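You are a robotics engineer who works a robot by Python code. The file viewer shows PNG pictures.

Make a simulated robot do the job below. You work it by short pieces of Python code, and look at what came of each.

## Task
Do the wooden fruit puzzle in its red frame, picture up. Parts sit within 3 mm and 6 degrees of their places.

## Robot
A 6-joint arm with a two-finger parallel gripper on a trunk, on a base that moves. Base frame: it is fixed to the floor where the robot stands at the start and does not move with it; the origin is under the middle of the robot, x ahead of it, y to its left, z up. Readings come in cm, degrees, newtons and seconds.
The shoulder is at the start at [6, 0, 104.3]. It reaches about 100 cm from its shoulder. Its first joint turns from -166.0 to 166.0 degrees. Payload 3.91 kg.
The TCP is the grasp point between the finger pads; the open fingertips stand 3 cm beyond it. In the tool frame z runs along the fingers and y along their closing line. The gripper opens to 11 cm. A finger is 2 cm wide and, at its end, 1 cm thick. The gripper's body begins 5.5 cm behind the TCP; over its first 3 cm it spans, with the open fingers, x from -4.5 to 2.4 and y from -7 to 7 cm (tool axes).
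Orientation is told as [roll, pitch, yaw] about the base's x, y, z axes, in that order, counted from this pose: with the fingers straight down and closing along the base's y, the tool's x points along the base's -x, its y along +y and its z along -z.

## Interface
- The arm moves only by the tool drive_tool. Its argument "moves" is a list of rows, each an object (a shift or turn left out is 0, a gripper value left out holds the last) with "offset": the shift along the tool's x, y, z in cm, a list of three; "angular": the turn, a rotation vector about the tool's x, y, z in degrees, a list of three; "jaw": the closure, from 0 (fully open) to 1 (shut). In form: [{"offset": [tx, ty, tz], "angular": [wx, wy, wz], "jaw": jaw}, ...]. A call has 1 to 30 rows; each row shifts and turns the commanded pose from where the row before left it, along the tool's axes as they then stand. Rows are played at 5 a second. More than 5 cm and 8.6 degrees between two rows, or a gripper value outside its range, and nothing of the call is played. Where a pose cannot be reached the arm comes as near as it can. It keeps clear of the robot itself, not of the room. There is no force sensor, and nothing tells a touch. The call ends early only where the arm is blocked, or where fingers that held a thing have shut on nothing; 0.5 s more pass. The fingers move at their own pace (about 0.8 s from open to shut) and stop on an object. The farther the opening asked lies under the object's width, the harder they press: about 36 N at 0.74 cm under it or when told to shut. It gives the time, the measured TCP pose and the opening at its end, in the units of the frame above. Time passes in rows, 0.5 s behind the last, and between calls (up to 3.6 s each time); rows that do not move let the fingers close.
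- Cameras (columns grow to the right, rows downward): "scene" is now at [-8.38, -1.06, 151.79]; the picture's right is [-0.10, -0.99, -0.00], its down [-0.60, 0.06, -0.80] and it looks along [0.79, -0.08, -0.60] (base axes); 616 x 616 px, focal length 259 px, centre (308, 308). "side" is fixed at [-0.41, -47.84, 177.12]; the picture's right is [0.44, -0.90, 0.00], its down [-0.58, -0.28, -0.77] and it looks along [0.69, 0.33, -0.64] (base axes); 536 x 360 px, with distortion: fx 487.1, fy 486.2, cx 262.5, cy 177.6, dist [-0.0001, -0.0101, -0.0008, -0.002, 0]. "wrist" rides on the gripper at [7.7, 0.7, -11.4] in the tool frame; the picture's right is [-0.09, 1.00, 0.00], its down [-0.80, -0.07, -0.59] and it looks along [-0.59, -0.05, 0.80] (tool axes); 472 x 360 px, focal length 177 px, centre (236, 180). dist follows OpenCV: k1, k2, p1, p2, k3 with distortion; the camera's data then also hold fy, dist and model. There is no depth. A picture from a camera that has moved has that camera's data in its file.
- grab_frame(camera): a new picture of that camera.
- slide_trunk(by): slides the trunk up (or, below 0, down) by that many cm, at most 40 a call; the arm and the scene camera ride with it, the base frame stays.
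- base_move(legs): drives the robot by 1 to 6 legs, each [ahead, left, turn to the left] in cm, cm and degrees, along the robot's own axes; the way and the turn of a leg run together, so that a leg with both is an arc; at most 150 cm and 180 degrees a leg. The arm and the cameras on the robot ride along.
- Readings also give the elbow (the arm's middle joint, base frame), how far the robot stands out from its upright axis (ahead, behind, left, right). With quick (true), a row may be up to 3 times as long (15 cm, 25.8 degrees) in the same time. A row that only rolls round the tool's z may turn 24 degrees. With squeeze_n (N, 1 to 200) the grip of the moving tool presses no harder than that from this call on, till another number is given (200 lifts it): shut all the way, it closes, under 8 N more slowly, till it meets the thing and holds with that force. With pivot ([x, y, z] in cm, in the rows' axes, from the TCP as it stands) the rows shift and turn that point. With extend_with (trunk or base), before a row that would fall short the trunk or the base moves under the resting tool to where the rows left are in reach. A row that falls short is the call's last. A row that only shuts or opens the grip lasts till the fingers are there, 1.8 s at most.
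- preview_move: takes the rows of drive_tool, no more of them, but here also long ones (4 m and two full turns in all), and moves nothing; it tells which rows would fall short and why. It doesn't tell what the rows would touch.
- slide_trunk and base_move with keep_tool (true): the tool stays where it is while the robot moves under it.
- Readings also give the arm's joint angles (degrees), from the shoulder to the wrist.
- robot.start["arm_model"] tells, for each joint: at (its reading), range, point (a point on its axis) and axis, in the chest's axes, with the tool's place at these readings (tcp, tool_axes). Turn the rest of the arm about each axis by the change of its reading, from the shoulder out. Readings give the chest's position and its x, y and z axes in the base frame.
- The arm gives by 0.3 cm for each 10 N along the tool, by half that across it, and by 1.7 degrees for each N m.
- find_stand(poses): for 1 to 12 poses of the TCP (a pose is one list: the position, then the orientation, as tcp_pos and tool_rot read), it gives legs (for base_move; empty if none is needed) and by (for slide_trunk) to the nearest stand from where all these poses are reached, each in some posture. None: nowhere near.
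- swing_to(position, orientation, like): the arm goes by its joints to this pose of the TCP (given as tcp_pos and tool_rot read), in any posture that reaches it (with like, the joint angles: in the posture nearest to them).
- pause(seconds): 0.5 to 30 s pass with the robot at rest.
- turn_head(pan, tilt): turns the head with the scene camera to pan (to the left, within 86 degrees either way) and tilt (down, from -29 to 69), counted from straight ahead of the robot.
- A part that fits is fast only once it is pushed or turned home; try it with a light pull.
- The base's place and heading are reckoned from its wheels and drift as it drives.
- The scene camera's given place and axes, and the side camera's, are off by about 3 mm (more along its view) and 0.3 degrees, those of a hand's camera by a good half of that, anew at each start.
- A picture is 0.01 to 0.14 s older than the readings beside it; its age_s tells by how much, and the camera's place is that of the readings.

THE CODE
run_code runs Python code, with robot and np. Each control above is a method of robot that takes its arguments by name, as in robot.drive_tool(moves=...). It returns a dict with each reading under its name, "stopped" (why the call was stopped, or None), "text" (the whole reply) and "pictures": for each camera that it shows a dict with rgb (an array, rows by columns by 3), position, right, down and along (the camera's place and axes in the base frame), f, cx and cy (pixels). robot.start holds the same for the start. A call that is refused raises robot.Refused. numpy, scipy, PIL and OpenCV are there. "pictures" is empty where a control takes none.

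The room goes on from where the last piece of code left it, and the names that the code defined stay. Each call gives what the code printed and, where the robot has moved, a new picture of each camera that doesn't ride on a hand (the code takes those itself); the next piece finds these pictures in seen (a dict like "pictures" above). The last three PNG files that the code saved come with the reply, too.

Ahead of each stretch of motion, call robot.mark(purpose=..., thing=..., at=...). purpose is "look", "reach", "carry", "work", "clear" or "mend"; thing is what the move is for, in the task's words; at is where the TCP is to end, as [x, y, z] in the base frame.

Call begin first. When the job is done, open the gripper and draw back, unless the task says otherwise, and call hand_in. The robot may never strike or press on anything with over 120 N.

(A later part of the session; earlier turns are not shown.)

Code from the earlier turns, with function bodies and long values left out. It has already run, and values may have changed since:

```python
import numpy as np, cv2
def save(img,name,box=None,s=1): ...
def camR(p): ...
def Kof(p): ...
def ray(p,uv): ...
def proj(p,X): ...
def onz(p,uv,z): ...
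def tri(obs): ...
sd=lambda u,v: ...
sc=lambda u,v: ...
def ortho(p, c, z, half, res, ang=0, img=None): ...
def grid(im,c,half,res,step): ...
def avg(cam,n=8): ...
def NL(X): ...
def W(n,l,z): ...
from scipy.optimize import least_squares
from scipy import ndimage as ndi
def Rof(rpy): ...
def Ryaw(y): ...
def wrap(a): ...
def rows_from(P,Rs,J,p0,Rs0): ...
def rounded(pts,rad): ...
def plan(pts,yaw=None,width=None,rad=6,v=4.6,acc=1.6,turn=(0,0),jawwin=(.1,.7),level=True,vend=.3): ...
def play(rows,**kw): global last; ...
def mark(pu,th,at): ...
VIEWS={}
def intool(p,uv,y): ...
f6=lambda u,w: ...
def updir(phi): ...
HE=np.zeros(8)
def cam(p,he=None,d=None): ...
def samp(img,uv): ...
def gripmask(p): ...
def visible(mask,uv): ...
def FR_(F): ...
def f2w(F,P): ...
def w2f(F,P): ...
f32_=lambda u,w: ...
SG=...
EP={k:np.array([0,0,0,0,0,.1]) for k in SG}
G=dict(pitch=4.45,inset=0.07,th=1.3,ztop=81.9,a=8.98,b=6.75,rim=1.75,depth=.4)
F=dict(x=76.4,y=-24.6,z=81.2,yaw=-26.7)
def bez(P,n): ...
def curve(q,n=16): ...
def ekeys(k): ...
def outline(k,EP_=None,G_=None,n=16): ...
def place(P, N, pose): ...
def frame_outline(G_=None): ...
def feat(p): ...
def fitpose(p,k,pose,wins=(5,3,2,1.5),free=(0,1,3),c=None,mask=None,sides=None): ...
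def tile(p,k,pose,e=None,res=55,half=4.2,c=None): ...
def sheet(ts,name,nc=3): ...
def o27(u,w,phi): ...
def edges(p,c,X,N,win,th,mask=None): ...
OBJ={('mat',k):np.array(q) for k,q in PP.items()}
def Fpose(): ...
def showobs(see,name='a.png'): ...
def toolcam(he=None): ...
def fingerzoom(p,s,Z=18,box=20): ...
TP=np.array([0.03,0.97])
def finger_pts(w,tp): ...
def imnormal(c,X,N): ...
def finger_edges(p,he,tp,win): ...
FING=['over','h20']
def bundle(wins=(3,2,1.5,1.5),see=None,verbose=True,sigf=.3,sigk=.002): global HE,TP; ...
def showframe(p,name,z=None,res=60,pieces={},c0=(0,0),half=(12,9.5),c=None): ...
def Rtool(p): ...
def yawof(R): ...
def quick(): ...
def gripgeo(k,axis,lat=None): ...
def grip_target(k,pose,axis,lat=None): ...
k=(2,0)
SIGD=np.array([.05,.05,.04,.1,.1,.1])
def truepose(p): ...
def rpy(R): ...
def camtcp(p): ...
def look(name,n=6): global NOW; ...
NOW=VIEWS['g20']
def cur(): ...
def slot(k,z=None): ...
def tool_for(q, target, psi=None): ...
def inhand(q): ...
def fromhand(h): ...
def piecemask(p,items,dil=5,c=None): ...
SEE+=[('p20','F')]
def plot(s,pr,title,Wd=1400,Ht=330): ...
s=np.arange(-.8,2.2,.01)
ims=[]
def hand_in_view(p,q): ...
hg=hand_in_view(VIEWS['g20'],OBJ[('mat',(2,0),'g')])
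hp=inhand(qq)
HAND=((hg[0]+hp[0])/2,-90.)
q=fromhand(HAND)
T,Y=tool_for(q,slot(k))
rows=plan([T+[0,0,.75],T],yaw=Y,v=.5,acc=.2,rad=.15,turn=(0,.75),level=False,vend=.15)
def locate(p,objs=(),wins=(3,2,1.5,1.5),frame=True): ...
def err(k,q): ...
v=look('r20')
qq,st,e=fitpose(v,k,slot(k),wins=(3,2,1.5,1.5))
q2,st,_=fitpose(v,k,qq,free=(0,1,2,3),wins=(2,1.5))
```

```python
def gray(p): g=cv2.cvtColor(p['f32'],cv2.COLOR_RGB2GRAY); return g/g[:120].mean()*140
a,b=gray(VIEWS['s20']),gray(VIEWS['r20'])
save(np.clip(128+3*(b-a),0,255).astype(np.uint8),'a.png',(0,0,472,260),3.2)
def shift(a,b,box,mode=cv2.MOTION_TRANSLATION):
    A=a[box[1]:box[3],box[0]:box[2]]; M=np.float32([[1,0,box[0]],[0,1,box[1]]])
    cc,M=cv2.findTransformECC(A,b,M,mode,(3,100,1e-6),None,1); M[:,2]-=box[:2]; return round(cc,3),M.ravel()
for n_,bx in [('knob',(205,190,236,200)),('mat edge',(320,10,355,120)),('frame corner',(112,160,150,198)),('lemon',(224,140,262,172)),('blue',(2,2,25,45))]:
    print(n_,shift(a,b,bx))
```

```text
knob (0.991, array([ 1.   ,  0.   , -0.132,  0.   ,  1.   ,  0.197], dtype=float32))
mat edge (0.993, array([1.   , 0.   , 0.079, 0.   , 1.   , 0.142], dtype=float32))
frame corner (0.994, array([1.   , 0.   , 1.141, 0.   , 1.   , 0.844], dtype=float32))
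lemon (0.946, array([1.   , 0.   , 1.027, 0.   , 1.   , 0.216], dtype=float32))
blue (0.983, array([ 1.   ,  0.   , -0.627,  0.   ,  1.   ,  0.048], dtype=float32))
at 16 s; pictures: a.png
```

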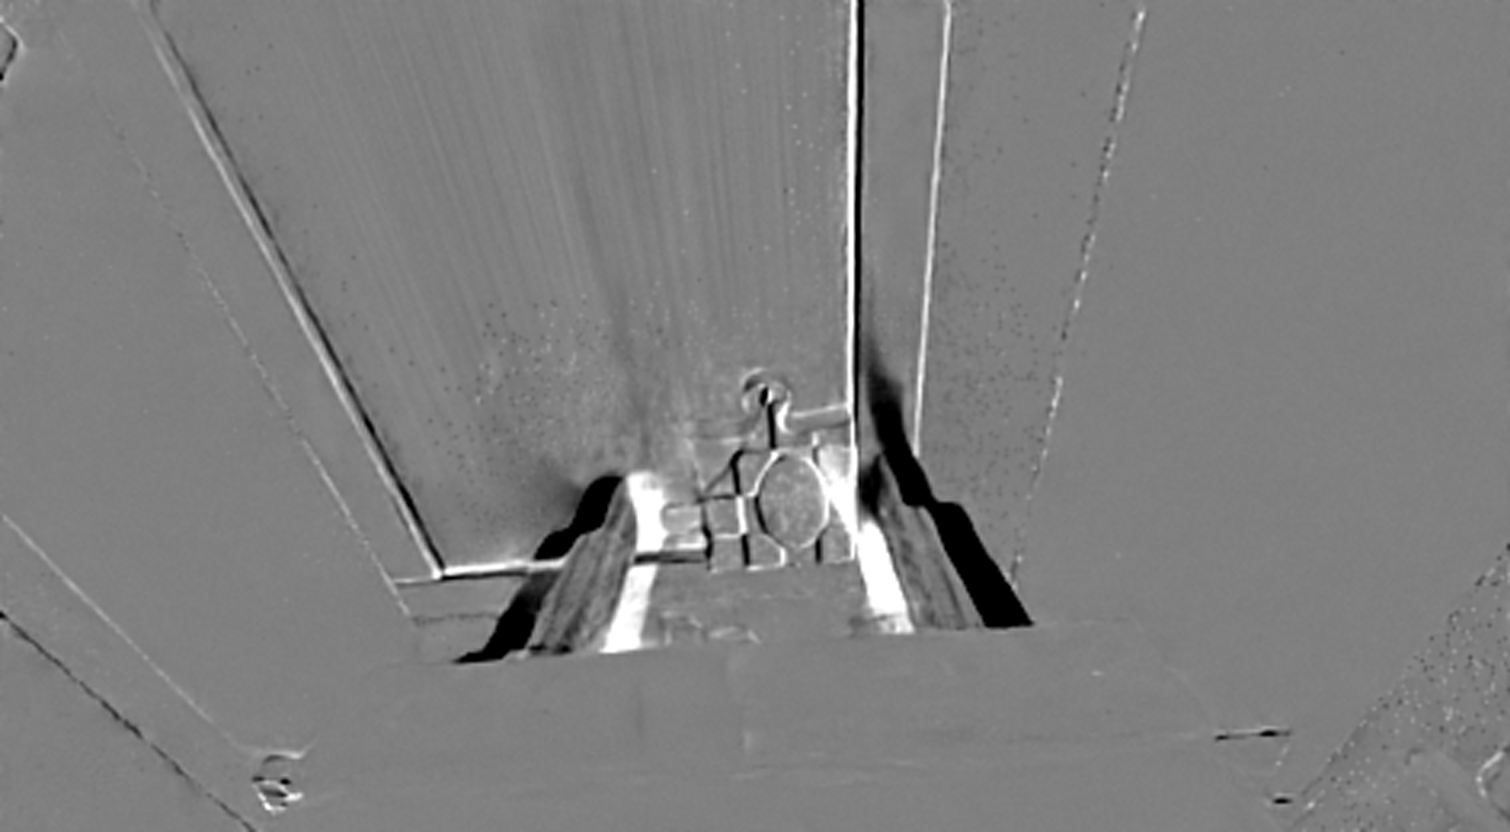

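```python
FID=1; FO={0:np.zeros(3)}
for vn,p in VIEWS.items(): p['fid']=0
VIEWS['r20']['fid']=1
GK=['pitch','inset','th','ztop','a','b','rim','eb','zin']
def bundle(wins=(2,1.5,1.5),see=None,verbose=False,sigf=.3,sigk=.002):
    global HE,TP
    see=see or SEE
    par={'HE':HE.copy(),'G':np.array([G[k] for k in GK]),'F':Fpose(),'TP':TP.copy()}
    pri={'HE':(np.zeros(8),np.array([.17,.17,.22,.17,.17,.17,sigf,sigk])),'G':(par['G'].copy(),np.ones(len(GK))),'F':(par['F'].copy(),np.array([5,5,5,10.])),'TP':(np.array([0,1.]),np.array([.04,.04]))}
    for i in FO: par[('f',i)]=FO[i].copy(); pri[('f',i)]=(np.zeros(3),np.array([1,1,3.]))
    for vn,o in see:
        par[('d',vn)]=VIEWS[vn].get('d',np.zeros(6)).copy(); pri[('d',vn)]=(np.zeros(6),SIGD)
        if o!='F':
            par[('o',o)]=OBJ[o].copy(); pri[('o',o)]=(OBJ[o].copy(),np.array([2,2,1,10.]))
            for ek in ekeys(o[1]):
                if ek in SG: par[('e',ek)]=EP[ek].copy(); pri[('e',ek)]=(np.array([0,0,-.005,0,0,.106]),np.array([.012,.04,.012,.012,.012,.006]))
    ix={};n=0
    for k,x in par.items(): ix[k]=np.arange(n,n+len(x)); n+=len(x)
    masks={vn:gripmask(VIEWS[vn])|VIEWS[vn].get('xmask',False) for vn in {s[0] for s in see}}
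    def model(pr,vn,o,bottom):
        G_=dict(G);G_.update(zip(GK,pr['G']))
        if o=='T': return toolcam(pr['HE']),finger_pts(VIEWS[vn]['w'],pr['TP'])[0],None,None,G_
        c=cam(VIEWS[vn],pr['HE'],pr[('d',vn)])
        if o=='F':
            P,N,Sd=frame_outline(G_); pose=pr['F'].copy()
            if VIEWS[vn]['fid']!=FID: pose[[0,1,3]]+=pr[('f',VIEWS[vn]['fid'])]
        else:
            P,N,Sd=outline(o[1],{ek:pr[('e',ek)] for ek in ekeys(o[1]) if ek in SG},G_); pose=pr[('o',o)].copy()
            if o[0]=='mat': pose[2]=G_['ztop']
            if o[0]=='in': pose[2]=G_['zin']
            if bottom: pose[2]-=G_['th']
        return (c,)+place(P,N,pose)+(Sd,G_)
    for win in wins:
        obs=[(vn,'T',0,finger_edges(VIEWS[vn],par['HE'],par['TP'],win)) for vn in FING]
        for vn,o in see:
            for bottom in ((0,) if o=='F' or o[0]!='mat' else (0,1)):
                c,X,N,Sd,G_=model(par,vn,o,bottom); m=masks[vn]|VIEWS[vn].get('fmask',False) if o=='F' else masks[vn]
                e=edges(VIEWS[vn],c,X,N,win,G['depth'] if o=='F' else G['th'],m)
                if bottom: e['ok']&=(e['wall']>4)&np.isin(Sd,[i for i,ek in enumerate(ekeys(o[1])) if ek not in SG]); e['w']*=.5
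                sd_=VIEWS[vn].get('sides',{}).get(o)
                if sd_ is not None: e['ok']&=np.isin(Sd,sd_)
                if e['ok'].sum()>5: obs.append((vn,o,bottom,e))
        for it in range(1 if len(see)>40 else 2):
            Hh=np.zeros((n,n));g=np.zeros(n);st=[]
            for vn,o,bottom,e in obs:
                ok=e['ok']
                def f(pr):
                    c,X,N,Sd,G_=model(pr,vn,o,bottom); return ((proj(c,X[ok])-e['raw'][ok])*e['n'][ok]).sum(1)+G_['eb']*e['con'][ok]
                r0=f(par); ks=['HE','G']+(['TP'] if o=='T' else [('d',vn)]+(['F']+([('f',VIEWS[vn]['fid'])] if VIEWS[vn]['fid']!=FID else []) if o=='F' else [('o',o)]+[('e',ek) for ek in ekeys(o[1]) if ek in SG]))
                J=[]
                for k in ks:
                    for i in range(len(par[k])):
                        par[k][i]+=1e-4; J.append((f(par)-r0)/1e-4); par[k][i]-=1e-4
                J=np.array(J).T; I=np.concatenate([ix[k] for k in ks]); w=e['w'][ok]**2/(1+(r0/(.25*win))**2)/.5**2
                Hh[np.ix_(I,I)]+=J.T@(J*w[:,None]); g[I]+=J.T@(w*r0); st.append((vn,o,bottom,int(ok.sum()),round(float(np.median(np.abs(r0))),2)))
            for k in par: mu,s=pri[k]; Hh[ix[k],ix[k]]+=1/s**2; g[ix[k]]+=(par[k]-mu)/s**2
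            dx=-np.linalg.solve(Hh,g)
            for k in par: par[k]+=dx[ix[k]]
    sg=np.sqrt(np.diag(np.linalg.inv(Hh)))
    HE=par['HE'];TP=par['TP']; G.update(zip(GK,map(float,par['G']))); F.update(zip(('x','y','z','yaw'),map(float,par['F'])))
    for k,x in par.items():
        if k[0]=='d': VIEWS[k[1]]['d']=x
        elif k[0]=='o':
            OBJ[k[1]]=x
            if k[1][0]=='mat': x[2]=G['ztop']
            if k[1][0]=='in': x[2]=G['zin']
        elif k[0]=='e': EP[k[1]]=x
        elif k[0]=='f': FO[k[1]]=x
    print('HE',HE,'TP',TP); print('G',GK,par['G'],'+-',sg[ix['G']]); print('F',par['F'],sg[ix['F']],FO)
    print('worst',[s for s in st if s[-1]>.33 and not s[2]])
    if verbose:
        for k,x in par.items():
            if k[0] in ('de' if verbose==2 else 'd'): print(k,x)
_look=look
def look(name,n=6):
    p=_look(name,n); p['fid']=FID; return p
G['zin']=G['ztop']+.62; OBJ[('in',k)]=q2.copy(); PLACED=[k]
SEE+=[('s20','F'),('r20','F'),('r20',('in',k))]; FING+=['r20']
bundle()
def go_hover(k,axis,psi_place,pose=None,lat=None,extra=1.5,via=None,zh=87.3,ztr=88.6):
    pose=OBJ[('mat',k)] if pose is None else pose
    g,w=grip_target(k,pose,axis,lat); g[2]=zh
    Y=F['yaw']+wrap(pose[3]+psi_place-F['yaw']); p0=cur()[0]
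    pts=[np.r_[p0[:2],ztr]]+([] if via is None else via)+[np.r_[g[:2],ztr],g]
    rows=plan(pts,yaw=Y,rad=[1.5]+[8]*(len(pts)-3)+[3],turn=(1.4,.3),v=4.4,acc=1.3,level=False,width=w+extra,jawwin=(.4,.7))
    for i in range(0,1):
        pv=robot.preview_move(moves=rows[:30])['text']
        if 'every row is in reach' not in pv: print(pv); return None
    mark('reach',NAMES[k],np.r_[g[:2],G['ztop']+2.5]); play(rows)
    return look('h%d%d'%k)
NAMES={(0,0):'window corner piece',(0,1):'pear-top edge piece',(0,2):'pineapple-top edge piece',(0,3):'leaves corner piece',(1,0):'apple edge piece',(1,1):'pear middle piece',(1,2):'pineapple middle piece',(1,3):'grapes edge piece',(2,0):'lemon corner piece',(2,1):'left bowl edge piece',(2,2):'right bowl edge piece',(2,3):'cherries corner piece'}
NAMES={k:'fruit puzzle: '+n for k,n in NAMES.items()}
k=(2,1); print(NL(OBJ[('mat',k)][:3]),OBJ[('mat',k)][3]-F['yaw'])
```

```text
HE [ 0.141  0.125 -0.135  0.181  0.017  0.093  0.021  0.   ] TP [0.074 0.972]
G ['pitch', 'inset', 'th', 'ztop', 'a', 'b', 'rim', 'eb', 'zin'] [ 4.393  0.058  1.142 82.162  8.859  6.684  1.684  0.492 82.722] +- [0.019 0.004 0.014 0.08  0.025 0.018 0.007 0.075 0.088]
F [ 76.225 -24.237  81.973 -26.501] [0.057 0.059 0.065 0.154] {0: array([ 0.105, -0.033, -0.226])}
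worst []
[[92.1  7.2 82.2]] 22.76154721028662
at 16 s; pictures: none, as the robot has not moved
```

```python
v=go_hover(k,'TB',-90)
locate(v)
q,st,e=fitpose(v,k,OBJ[('mat',k)]); print(q,OBJ[('mat',k)],st)
save(v['rgb'],'a.png',(0,0,472,260),3.2); save(tile(v,k,q,e,90),'b.png')
```

```text
t 21.8 rows 23 tcp [86.26, -34.7, 87.19] nl [92.7  7.8 87.2] [-0.1, 0.0, -93.5] w 6.89 j [14.1, 68.1, 0.0, 41.9, -0.2, 69.9, 52.6] chest [32.3, 18.81, 104.2]
located [-0.018 -0.055  0.045 -0.038  0.068 -0.07 ] 173 0.13
[ 85.392 -35.001  82.162  -3.97 ] [ 85.473 -34.941  82.162  -3.74 ] (166, 0.32)
at 22 s; pictures: scene, side, a.png, b.png
```

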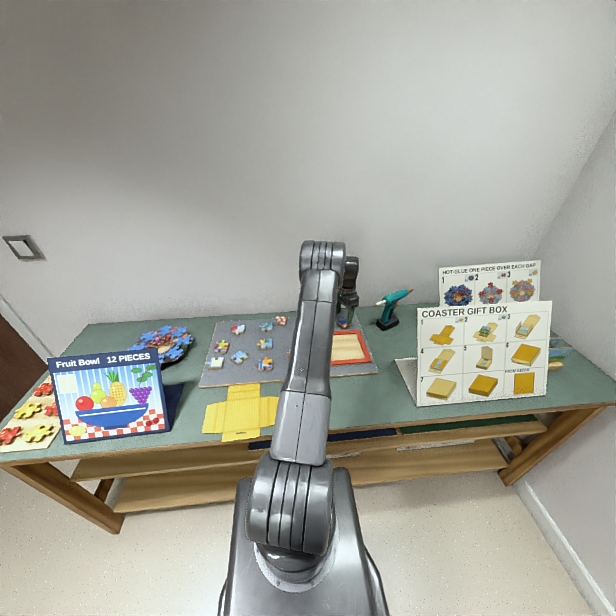

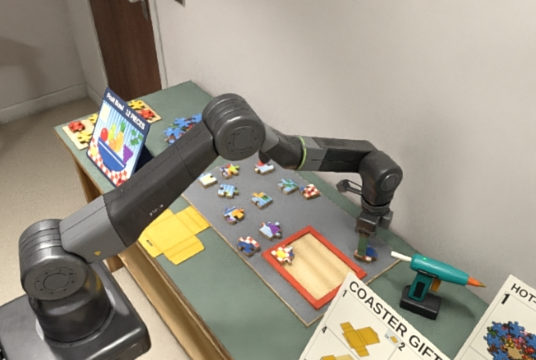

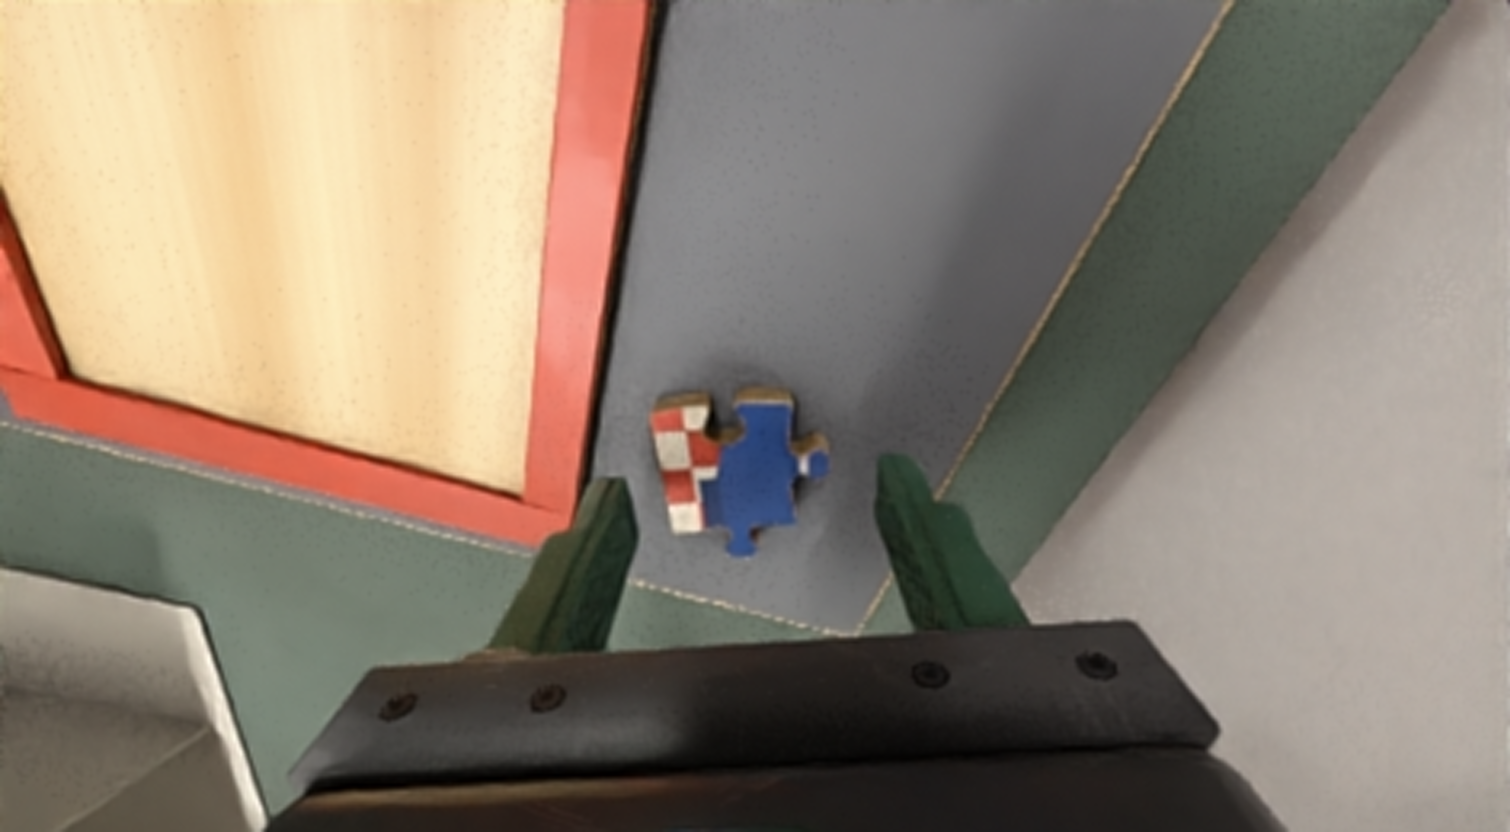

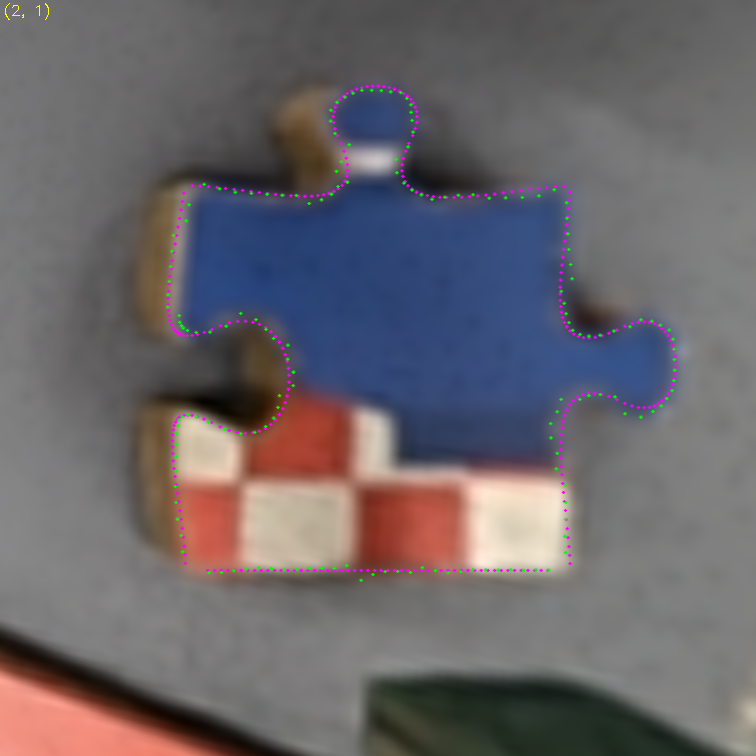

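```python
SEE+=[('h21','F'),('h21',('mat',k))]; bundle(verbose=True)
DEPTH=.5
def grasp(k,axis,psi_place,lat=None,extra=None,depth=None,pose=None):
    global HAND,ZG
    depth=DEPTH if depth is None else depth
    q=OBJ[('mat',k)] if pose is None else pose
    g,w=grip_target(k,q,axis,lat); g[2]=q[2]+3-depth; y0=cur()[2]; Y=y0+wrap(q[3]+psi_place-y0)
    print('correction',g-cur()[0],Y-y0,'width',w)
    rows=plan([g+[0,0,1.2],g],yaw=Y,v=1.5,acc=.5,rad=.6,turn=(0,.8),level=False,width=None if extra is None else w+extra,jawwin=(0,1))+[{'jaw':1}]
    play(rows,squeeze_n=12)
    v=look('g%d%d'%k); v['d']=np.r_[(g-v['tcp'])*.7,0,0,0]; print('aim-read',g-v['tcp'])
    qq,st,e=fitpose(v,k,q,wins=(3,2,1.5,1.5)); HAND=inhand(qq); print('in hand',HAND,st,'moved',qq-q)
    q2=fitpose(v,k,qq,free=(0,1,2,3),wins=(1.5,1.5))[0]; print('free z',inhand(q2))
    save(v['rgb'],'a.png',(0,0,472,260),2.5); save(tile(v,k,qq,e,80),'b.png'); return v
v=grasp(k,'TB',-90,extra=1.0)
```

```text
HE [ 0.141  0.13  -0.129  0.188  0.006  0.113  0.007  0.   ] TP [0.074 0.971]
G ['pitch', 'inset', 'th', 'ztop', 'a', 'b', 'rim', 'eb', 'zin'] [ 4.397  0.058  1.142 82.143  8.857  6.685  1.684  0.456 82.699] +- [0.016 0.004 0.014 0.07  0.023 0.016 0.006 0.073 0.082]
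F [ 76.269 -24.202  81.959 -26.415] [0.03  0.033 0.059 0.119] {0: array([ 0.048, -0.06 , -0.352])}
worst []
('d', 'over') [ 0.015  0.062 -0.007  0.004  0.002 -0.014]
('d', 'h20') [-0.037 -0.046  0.036 -0.078 -0.04  -0.063]
('d', 'g20') [-0.04   0.009 -0.045 -0.004 -0.053  0.001]
('d', 'p20') [-0.025 -0.074 -0.034 -0.05   0.02  -0.053]
('d', 's20') [ 0.023  0.039  0.001 -0.014  0.022  0.057]
('d', 'r20') [ 0.031  0.025  0.01  -0.031  0.02   0.069]
('d', 'h21') [ 0.034 -0.015  0.038 -0.01   0.04  -0.012]
correction [-0.308 -0.171 -2.586] -0.4133527086025879 width 5.384606743249623
t 24.4 rows 5 tcp [85.97, -34.9, 84.73] nl [92.5  7.4 84.7] [0.0, -0.1, -94.1] w 5.37 j [14.4, 70.0, 0.0, 42.5, -0.1, 67.4, 52.9] chest [32.29, 18.8, 104.2]
aim-read [-0.022 -0.12  -0.053]
in hand (array([-0.153, -0.575,  2.517]), np.float64(90.06653131692013)) (130, 0.47) moved [-0.028 -0.08   0.    -0.112]
free z (array([-0.294, -0.58 ,  2.76 ]), np.float64(90.0660130836526))
at 24 s; pictures: scene, side, a.png, b.png
```

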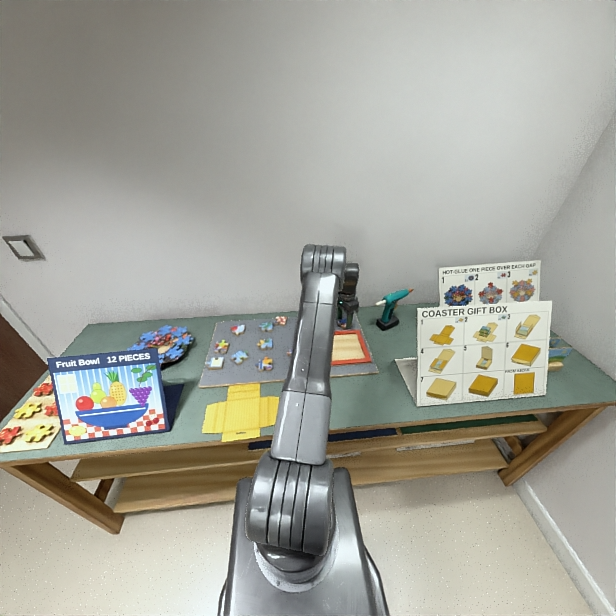

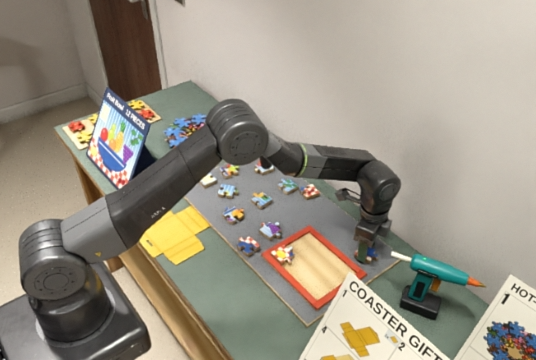

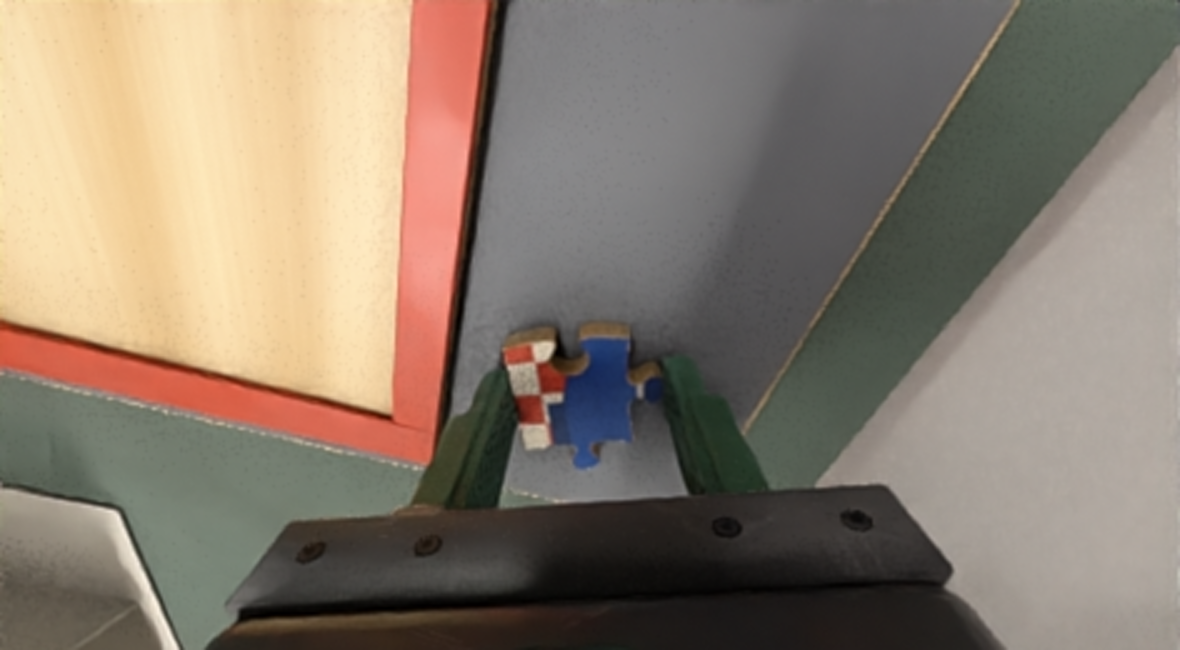

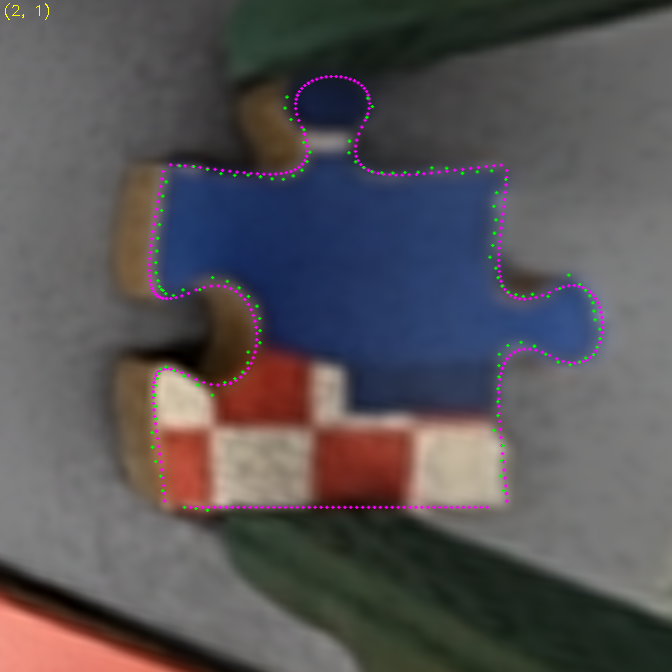

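```python
locate(v); print(cur()[0],rpy(cur()[1]))
qq,st,e=fitpose(v,k,OBJ[('mat',k)],wins=(3,2,1.5,1.5)); HAND=inhand(qq); print(HAND,qq-OBJ[('mat',k)])
def openside(k):
    r,c=k; return [i for i,nb in enumerate([(r-1,c),(r,c+1),(r+1,c),(r,c-1)]) if nb not in PLACED]
def look_frame(name,k=None):
    v=look(name); held=[(k,fromhand(HAND))] if k else []
    if k: v['xmask']=piecemask(v,held)
    v['fmask']=piecemask(v,[(j,OBJ[('in',j)]) for j in PLACED]); locate(v); return v
def report_placed(v,only=None):
    out={};ts=[]
    for j in (only or PLACED):
        q,st,e=fitpose(v,j,OBJ[('in',j)],wins=(2,1.5,1.2),mask=gripmask(v)|v.get('xmask',False))
        if st and st[0]>40: print(' placed',j,err(j,q),st); out[j]=q; ts.append(tile(v,j,q,e))
    return out,ts
def carry(k,psi,ztr=88.6,via=None,hov=.32):
    q=fromhand(HAND); T,Y=tool_for(q,slot(k,G['zin']+G['th']+hov),psi); p0=cur()[0]
    pts=[np.r_[p0[:2],ztr]]+(via or [])+[np.r_[T[:2],ztr],T]
    rows=plan(pts,yaw=Y,rad=[1.8]+[8]*(len(pts)-3)+[2.5],turn=(1.5,.4),v=4.2,acc=1.2,level=False)
    pv=robot.preview_move(moves=rows[:30])['text']
    if 'every row is in reach' not in pv: print(pv); return None
    mark('carry',NAMES[k],T-[0,0,G['th']+hov]); play(rows)
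    v=look_frame('p%d%d'%k,k)
    qq,st,e=fitpose(v,k,fromhand(HAND),wins=(2,1.5,1.5)); print('hand',HAND,'now',inhand(qq),st,'\nerr',err(k,qq),'tilt',rpy(cur()[1])); v['hand']=inhand(qq)
    out,ts=report_placed(v); v['placed']=out
    save(v['rgb'],'a.png',(0,0,472,260),3); sheet([tile(v,k,qq,e)]+ts,'b.png'); return v
v=carry(k,-90)
```

```text
located [ 0.044 -0.086  0.032 -0.036 -0.026 -0.001] 153 0.17
[ 86.067 -34.921  84.728] [ -0.029  -0.153 -94.07 ]
(array([-0.195, -0.576,  2.586]), np.float64(90.1277367807127)) [ 0.029 -0.124  0.    -0.052]
t 26.7 rows 9 tcp [73.82, -20.34, 86.67] nl [75.1 15.  86.7] [0.2, -0.2, -116.3] w 5.37 j [11.1, 48.8, 0.0, 86.4, -0.2, 44.6, 78.5] chest [32.25, 18.86, 104.21]
located [-0.141  0.04   0.071 -0.002  0.061  0.088] 193 0.17
hand (array([-0.195, -0.576,  2.586]), np.float64(90.1277367807127)) now (array([-0.19 , -0.594,  2.586]), np.float64(89.9172289263843)) (129, 0.49) 
err [ 0.003 -0.14   1.495  0.234] tilt [   0.113   -0.339 -116.098]
 placed (2, 0) [-0.039  0.046  0.    -0.388] (101, 0.33)
at 27 s; pictures: scene, side, a.png, b.png
```

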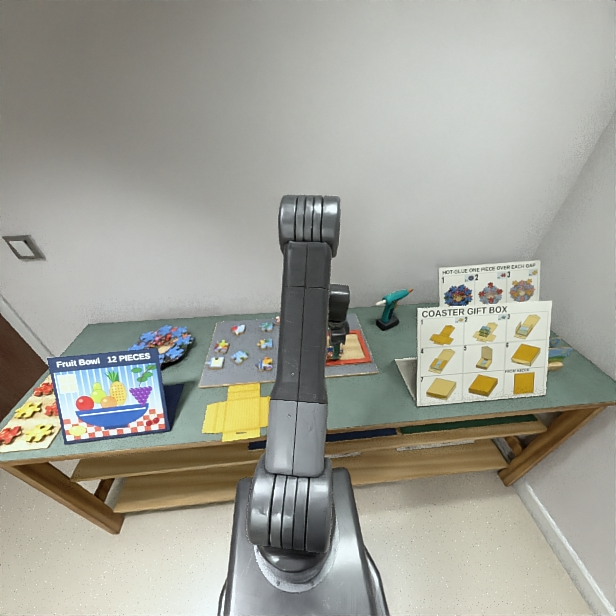

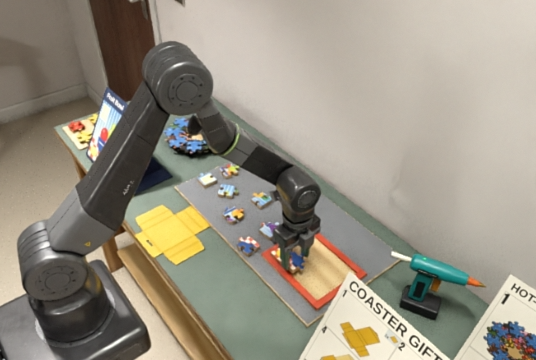

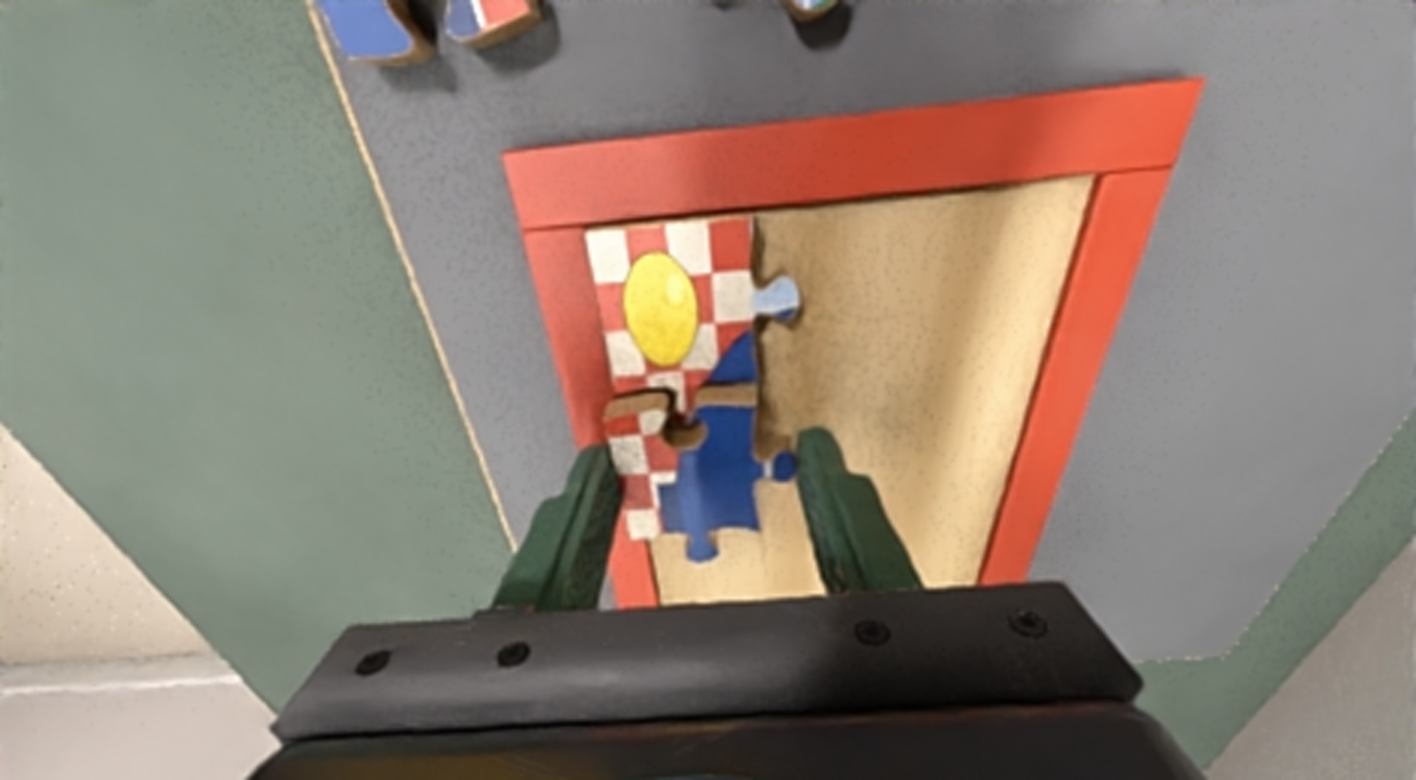

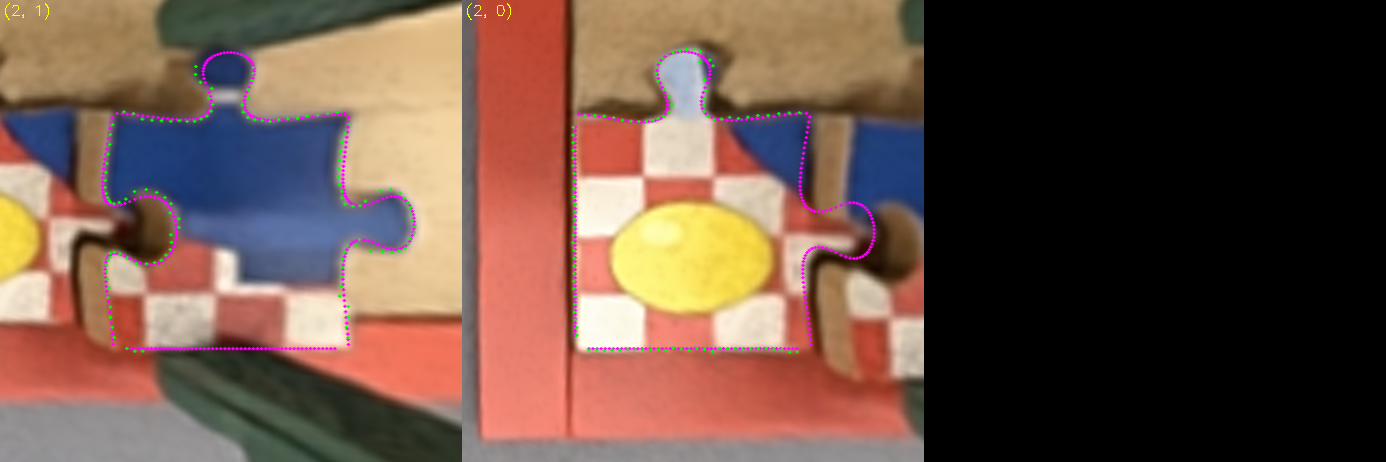

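```python
SEE+=[('g21','F'),('p21','F'),('p21',('in',(2,0)))]; SIGD=np.array([.06,.06,.05,.1,.1,.1]); bundle((2,1.5,1.5,1.2),verbose=True)
def rehand(k,show=True):
    out=[]
    g=VIEWS['g%d%d'%k]; q=fitpose(g,k,OBJ[('mat',k)],wins=(3,2,1.5,1.5))[0]; hg=hand_in_view(g,q)
    qq,st,e=fitpose(NOW,k,fromhand(hg),wins=(2,1.5,1.5)); hp=inhand(qq); hp=(hp[0],wrap(hp[1]))
    print('at grasp',hg,'now',hp); return ((hg[0]+hp[0])/2,hg[1]+wrap(hp[1]-hg[1])/2)
HAND=rehand(k); print(gripgeo(k,'TB'))
print('lemon',err((2,0),OBJ[('in',(2,0))]),'held',err(k,fromhand(HAND)))
def zoom3d(p,items,name,box,Z=10):
    c=cam(p,d=p.get('d')); im=cv2.resize(np.clip(255*(p['f32']/255)**.8,0,255).astype(np.uint8)[box[1]:box[3],box[0]:box[2]],None,fx=Z,fy=Z,interpolation=cv2.INTER_CUBIC)
    for kk,q,col in items:
        P,N,_=outline(kk,n=24); uv=(proj(c,place(P,N,q)[0])-box[:2]+.5)*Z-.5
        for u in uv: cv2.circle(im,tuple((u*8).astype(int).tolist()),9,col,-1,cv2.LINE_AA,3)
    save(im,name)
q=fromhand(HAND)
zoom3d(v,[(k,q,(255,0,255)),(k,q-[0,0,G['th'],0],(0,255,255)),((2,0),OBJ[('in',(2,0))],(0,255,0))],'a.png',(175,62,290,195),10)
```

```text
HE [ 0.129  0.114 -0.092  0.146 -0.026  0.097  0.013  0.   ] TP [0.065 0.967]
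G ['pitch', 'inset', 'th', 'ztop', 'a', 'b', 'rim', 'eb', 'zin'] [ 4.398  0.054  1.141 82.103  8.837  6.671  1.677  0.39  82.714] +- [0.015 0.004 0.015 0.066 0.023 0.016 0.006 0.074 0.06 ]
F [ 76.303 -24.193  81.946 -26.437] [0.028 0.029 0.057 0.096] {0: array([ 0.043, -0.055, -0.325])}
worst []
('d', 'over') [ 0.003  0.063 -0.031  0.012  0.002  0.001]
('d', 'h20') [-0.055 -0.038  0.026 -0.099 -0.039 -0.074]
('d', 'g20') [-0.057  0.014 -0.056 -0.018 -0.045 -0.011]
('d', 'p20') [ 0.    -0.087 -0.044 -0.043  0.007 -0.035]
('d', 's20') [ 0.051  0.031 -0.006 -0.02   0.014  0.061]
('d', 'r20') [ 0.078  0.01   0.002 -0.024  0.046  0.027]
('d', 'h21') [ 0.045  0.019  0.037  0.011  0.038 -0.045]
('d', 'g21') [ 0.051 -0.059  0.018 -0.021 -0.03  -0.016]
('d', 'p21') [-0.117  0.047  0.055 -0.019  0.012  0.056]
at grasp (array([-0.216, -0.575,  2.612]), np.float64(90.20508390612963)) now (array([-0.209, -0.599,  2.612]), np.float64(89.92853129881541))
(array([-0.044,  0.545]), np.float64(5.379913486302788))
lemon [-0.017  0.04   0.    -0.081] held [ 0.033 -0.138  1.438  0.374]
at 27 s; pictures: a.png
```

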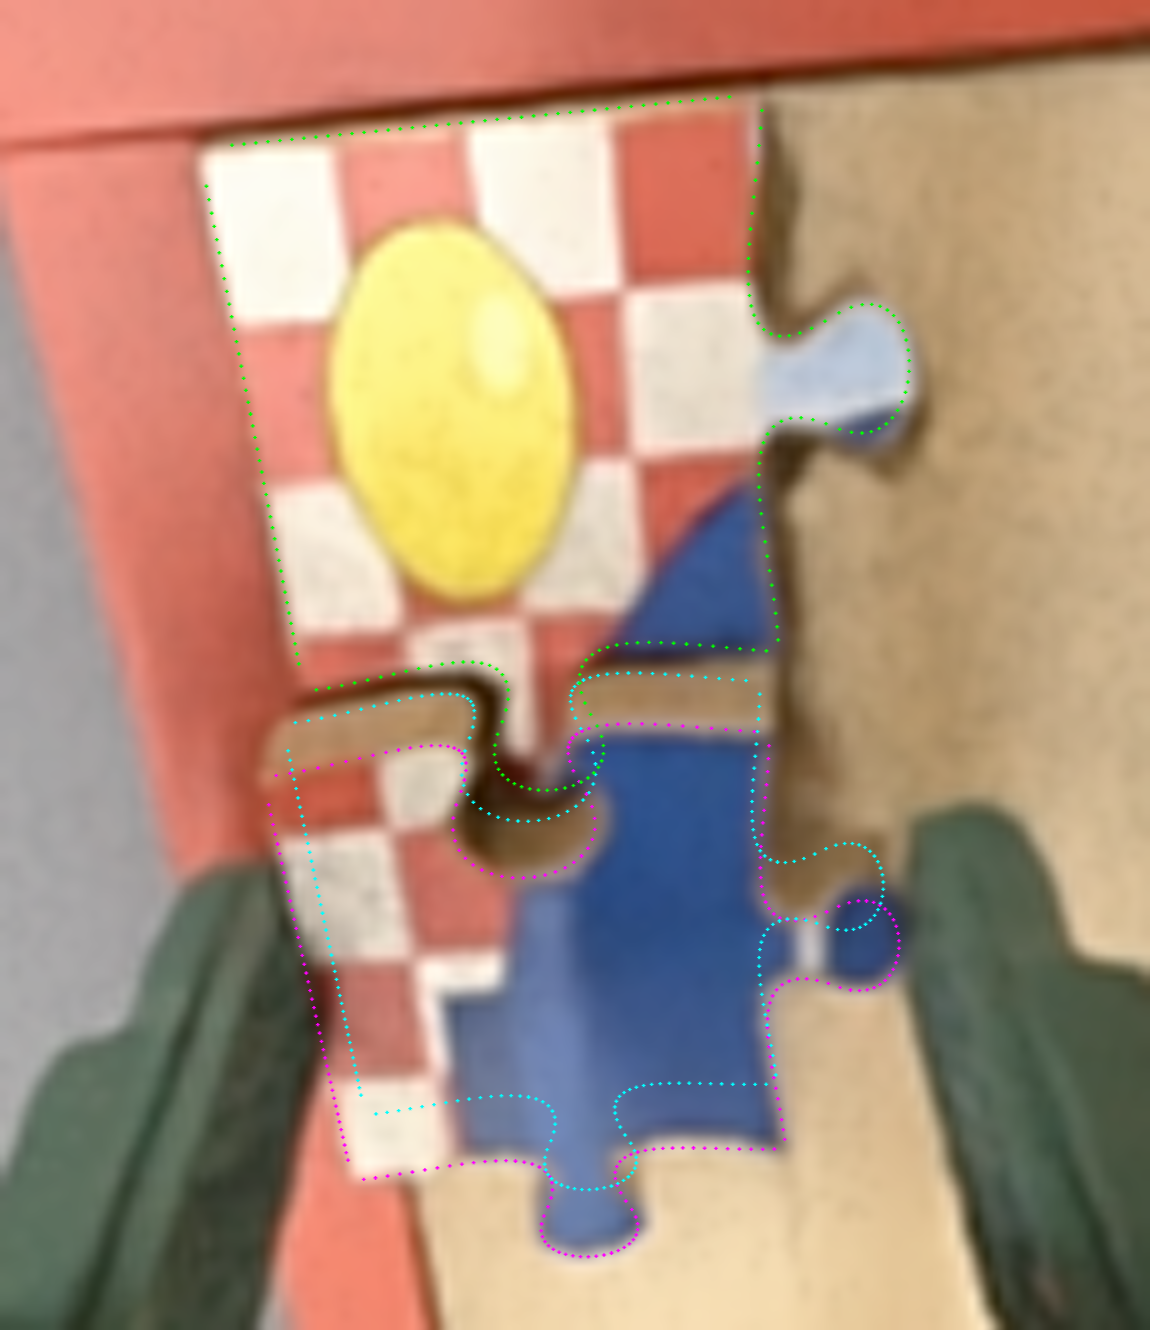

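```python
ts=[]
for vn in('h20','h21','g21'):
    p=VIEWS[vn]; q,st,e=fitpose(p,k,OBJ[('mat',k)],wins=(3,2,1.5,1.5)); print(vn,w2f(dict(zip(('x','y','z','yaw'),OBJ[('mat',k)])),q[:3]),q[3]-OBJ[('mat',k)][3],st)
    ts.append(tile(p,k,OBJ[('mat',k)],None,85))
ts.append(tile(v,k,fromhand(HAND),None,85))
sheet([np.clip(255*(t/255.)**.75,0,255).astype(np.uint8) for t in ts],'a.png',2)
showframe(VIEWS['h21'],'b.png',res=60,c0=(5,4),half=(7,7)); showframe(VIEWS['g21'],'c.png',res=60,c0=(5,4),half=(7,7))
```

```text
h20 [-0.005 -0.006  0.   ] -0.07598469454193868 (133, 0.38)
h21 [ 0.005 -0.002  0.   ] -0.11597102506738244 (166, 0.31)
g21 [0.125 0.034 0.   ] -0.0435640946643181 (130, 0.45)
at 27 s; pictures: a.png, b.png, c.png
```

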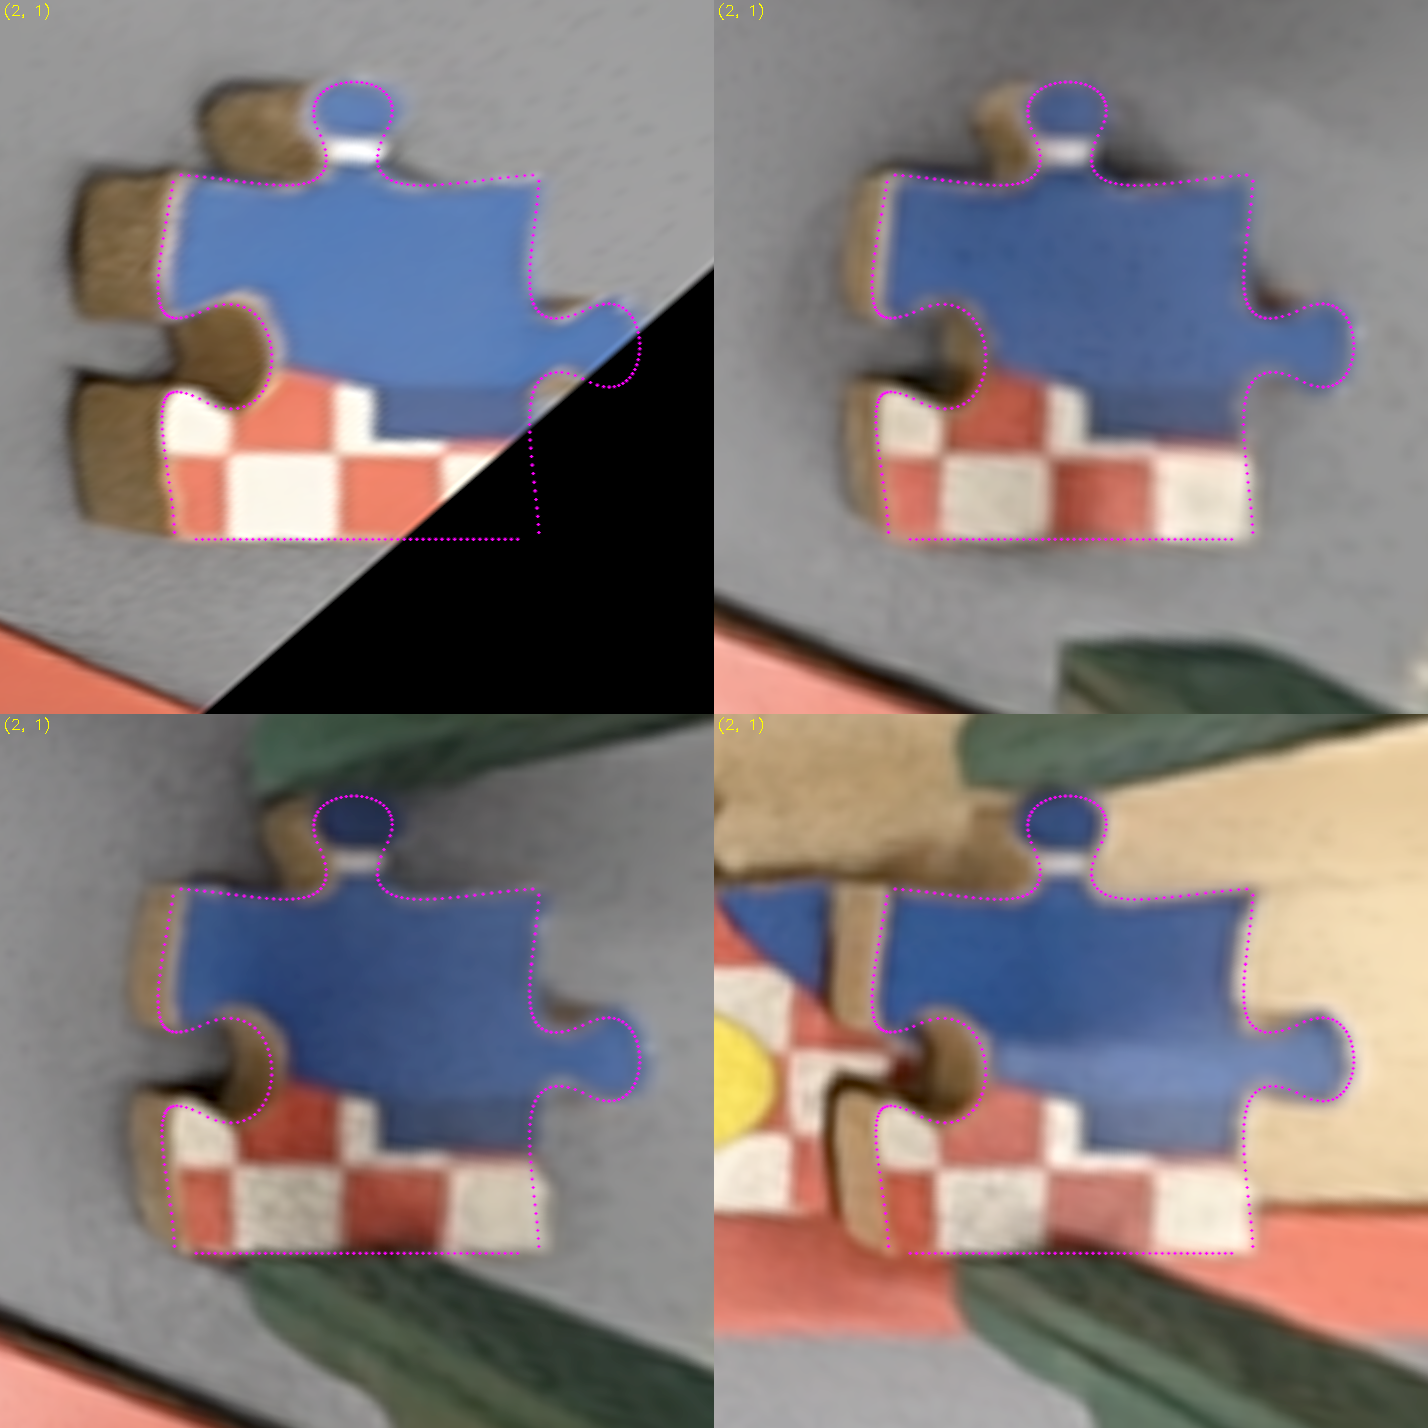

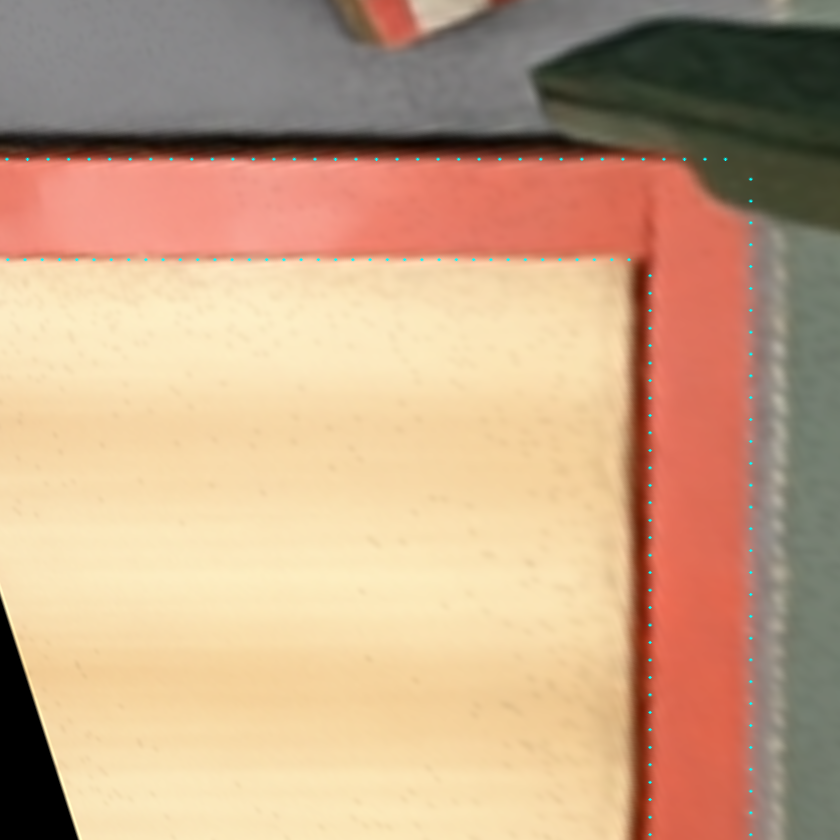

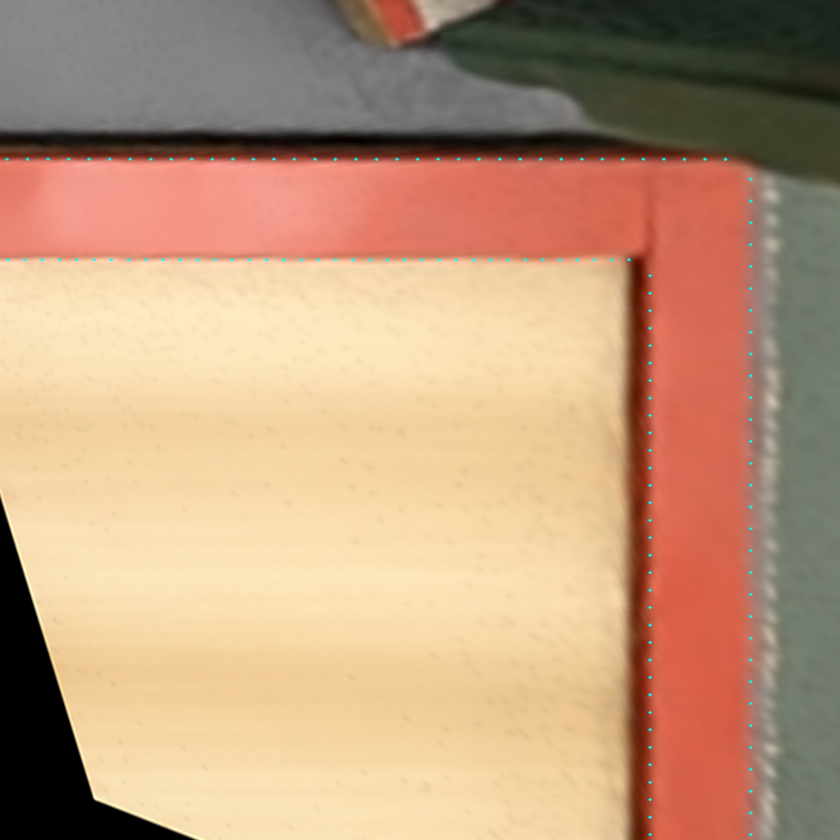

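```python
def slip(pa,pb,k,hand):
    # picture-plane motion of the held piece between two wrist pictures
    tc=toolcam(); P,N,_=outline(k); P=P-N*.25; a=np.radians(hand[1])
    Xw=place(P,N,[0,0,0,hand[1]])[0]@Ryaw(0)+hand[0]; uv=proj(tc,Xw)
    Sd=outline(k)[2]; poly=np.vstack([uv[Sd==0],uv[Sd==1][::-1],uv[Sd==2][::-1],uv[Sd==3]])
    m=np.zeros((360,472),np.uint8); cv2.fillPoly(m,[np.round(poly).astype(np.int32)],1); m=cv2.dilate(m,np.ones((3,3),np.uint8))
    def hp(p): g=np.log(p['f32']+20); return (cv2.GaussianBlur(g,(0,0),.7)-cv2.GaussianBlur(g,(0,0),1.8))
    A,B=hp(pa),hp(pb); yy,xx=np.nonzero(m); U=np.c_[xx,yy].astype(float); c0=U.mean(0); a0=A[yy,xx]
    Bs=[ndi.spline_filter(B[...,i].astype(float)) for i in range(3)]
    def f(x):
        V=U+x[:2]+(U-c0)@x[2:].reshape(2,2).T/25
        return (np.stack([ndi.map_coordinates(b,[V[:,1],V[:,0]],prefilter=False) for b in Bs],1)-a0).ravel()
    s=least_squares(f,np.zeros(6),loss='soft_l1',f_scale=.01); return s.x
def lower(k,off=(0,0,0),dz=.05):
    tg=slot(k,G['zin']+dz); tg[:3]+=FR_(F)@np.array([off[0],off[1],0]); tg[3]+=off[2]
    T,Y=tool_for(fromhand(HAND),tg); p0=cur()[0]; print('move',T-p0,Y-cur()[2],'tips above rim',T[2]-3-F['z'],'above tops',T[2]-3-G['zin'])
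    h=G['th']+.15-dz
    rows=plan([T+[0,0,h],T],yaw=Y,v=.4,acc=.12,rad=.06,turn=(0,h),level=False,vend=.1)
    pv=NOW; play(rows)
    v=look_frame('s%d%d'%k,k); print('aim miss',cur()[0]-T,'slip px',slip(pv,v,k,HAND),'err',err(k,fromhand(HAND)))
    save(v['rgb'],'a.png',(110,30,350,210),5.5); return v
HAND=(np.array([-.225,-.575,2.6]),90.03)
v=lower(k,(-.01,.02,0))
```

```text
move [ 0.155 -0.019 -1.401] -0.3370153681913166 tips above rim 0.4185376530245293 above tops -0.3497102511457655
t 28.0 rows 6 tcp [73.92, -20.31, 85.39] nl [75.2 15.1 85.4] [0.2, -0.3, -116.6] w 5.37 j [11.1, 50.4, 0.0, 86.2, -0.2, 43.2, 78.9] chest [32.25, 18.86, 104.2]
located [ 0.04  -0.063 -0.031 -0.047  0.062 -0.005] 183 0.17
aim miss [-0.087 -0.038  0.05 ] slip px [-0.036  0.033 -0.011  0.017  0.054 -0.023] err [ 0.058 -0.046  0.101 -0.122]
at 28 s; pictures: scene, side, a.png
```

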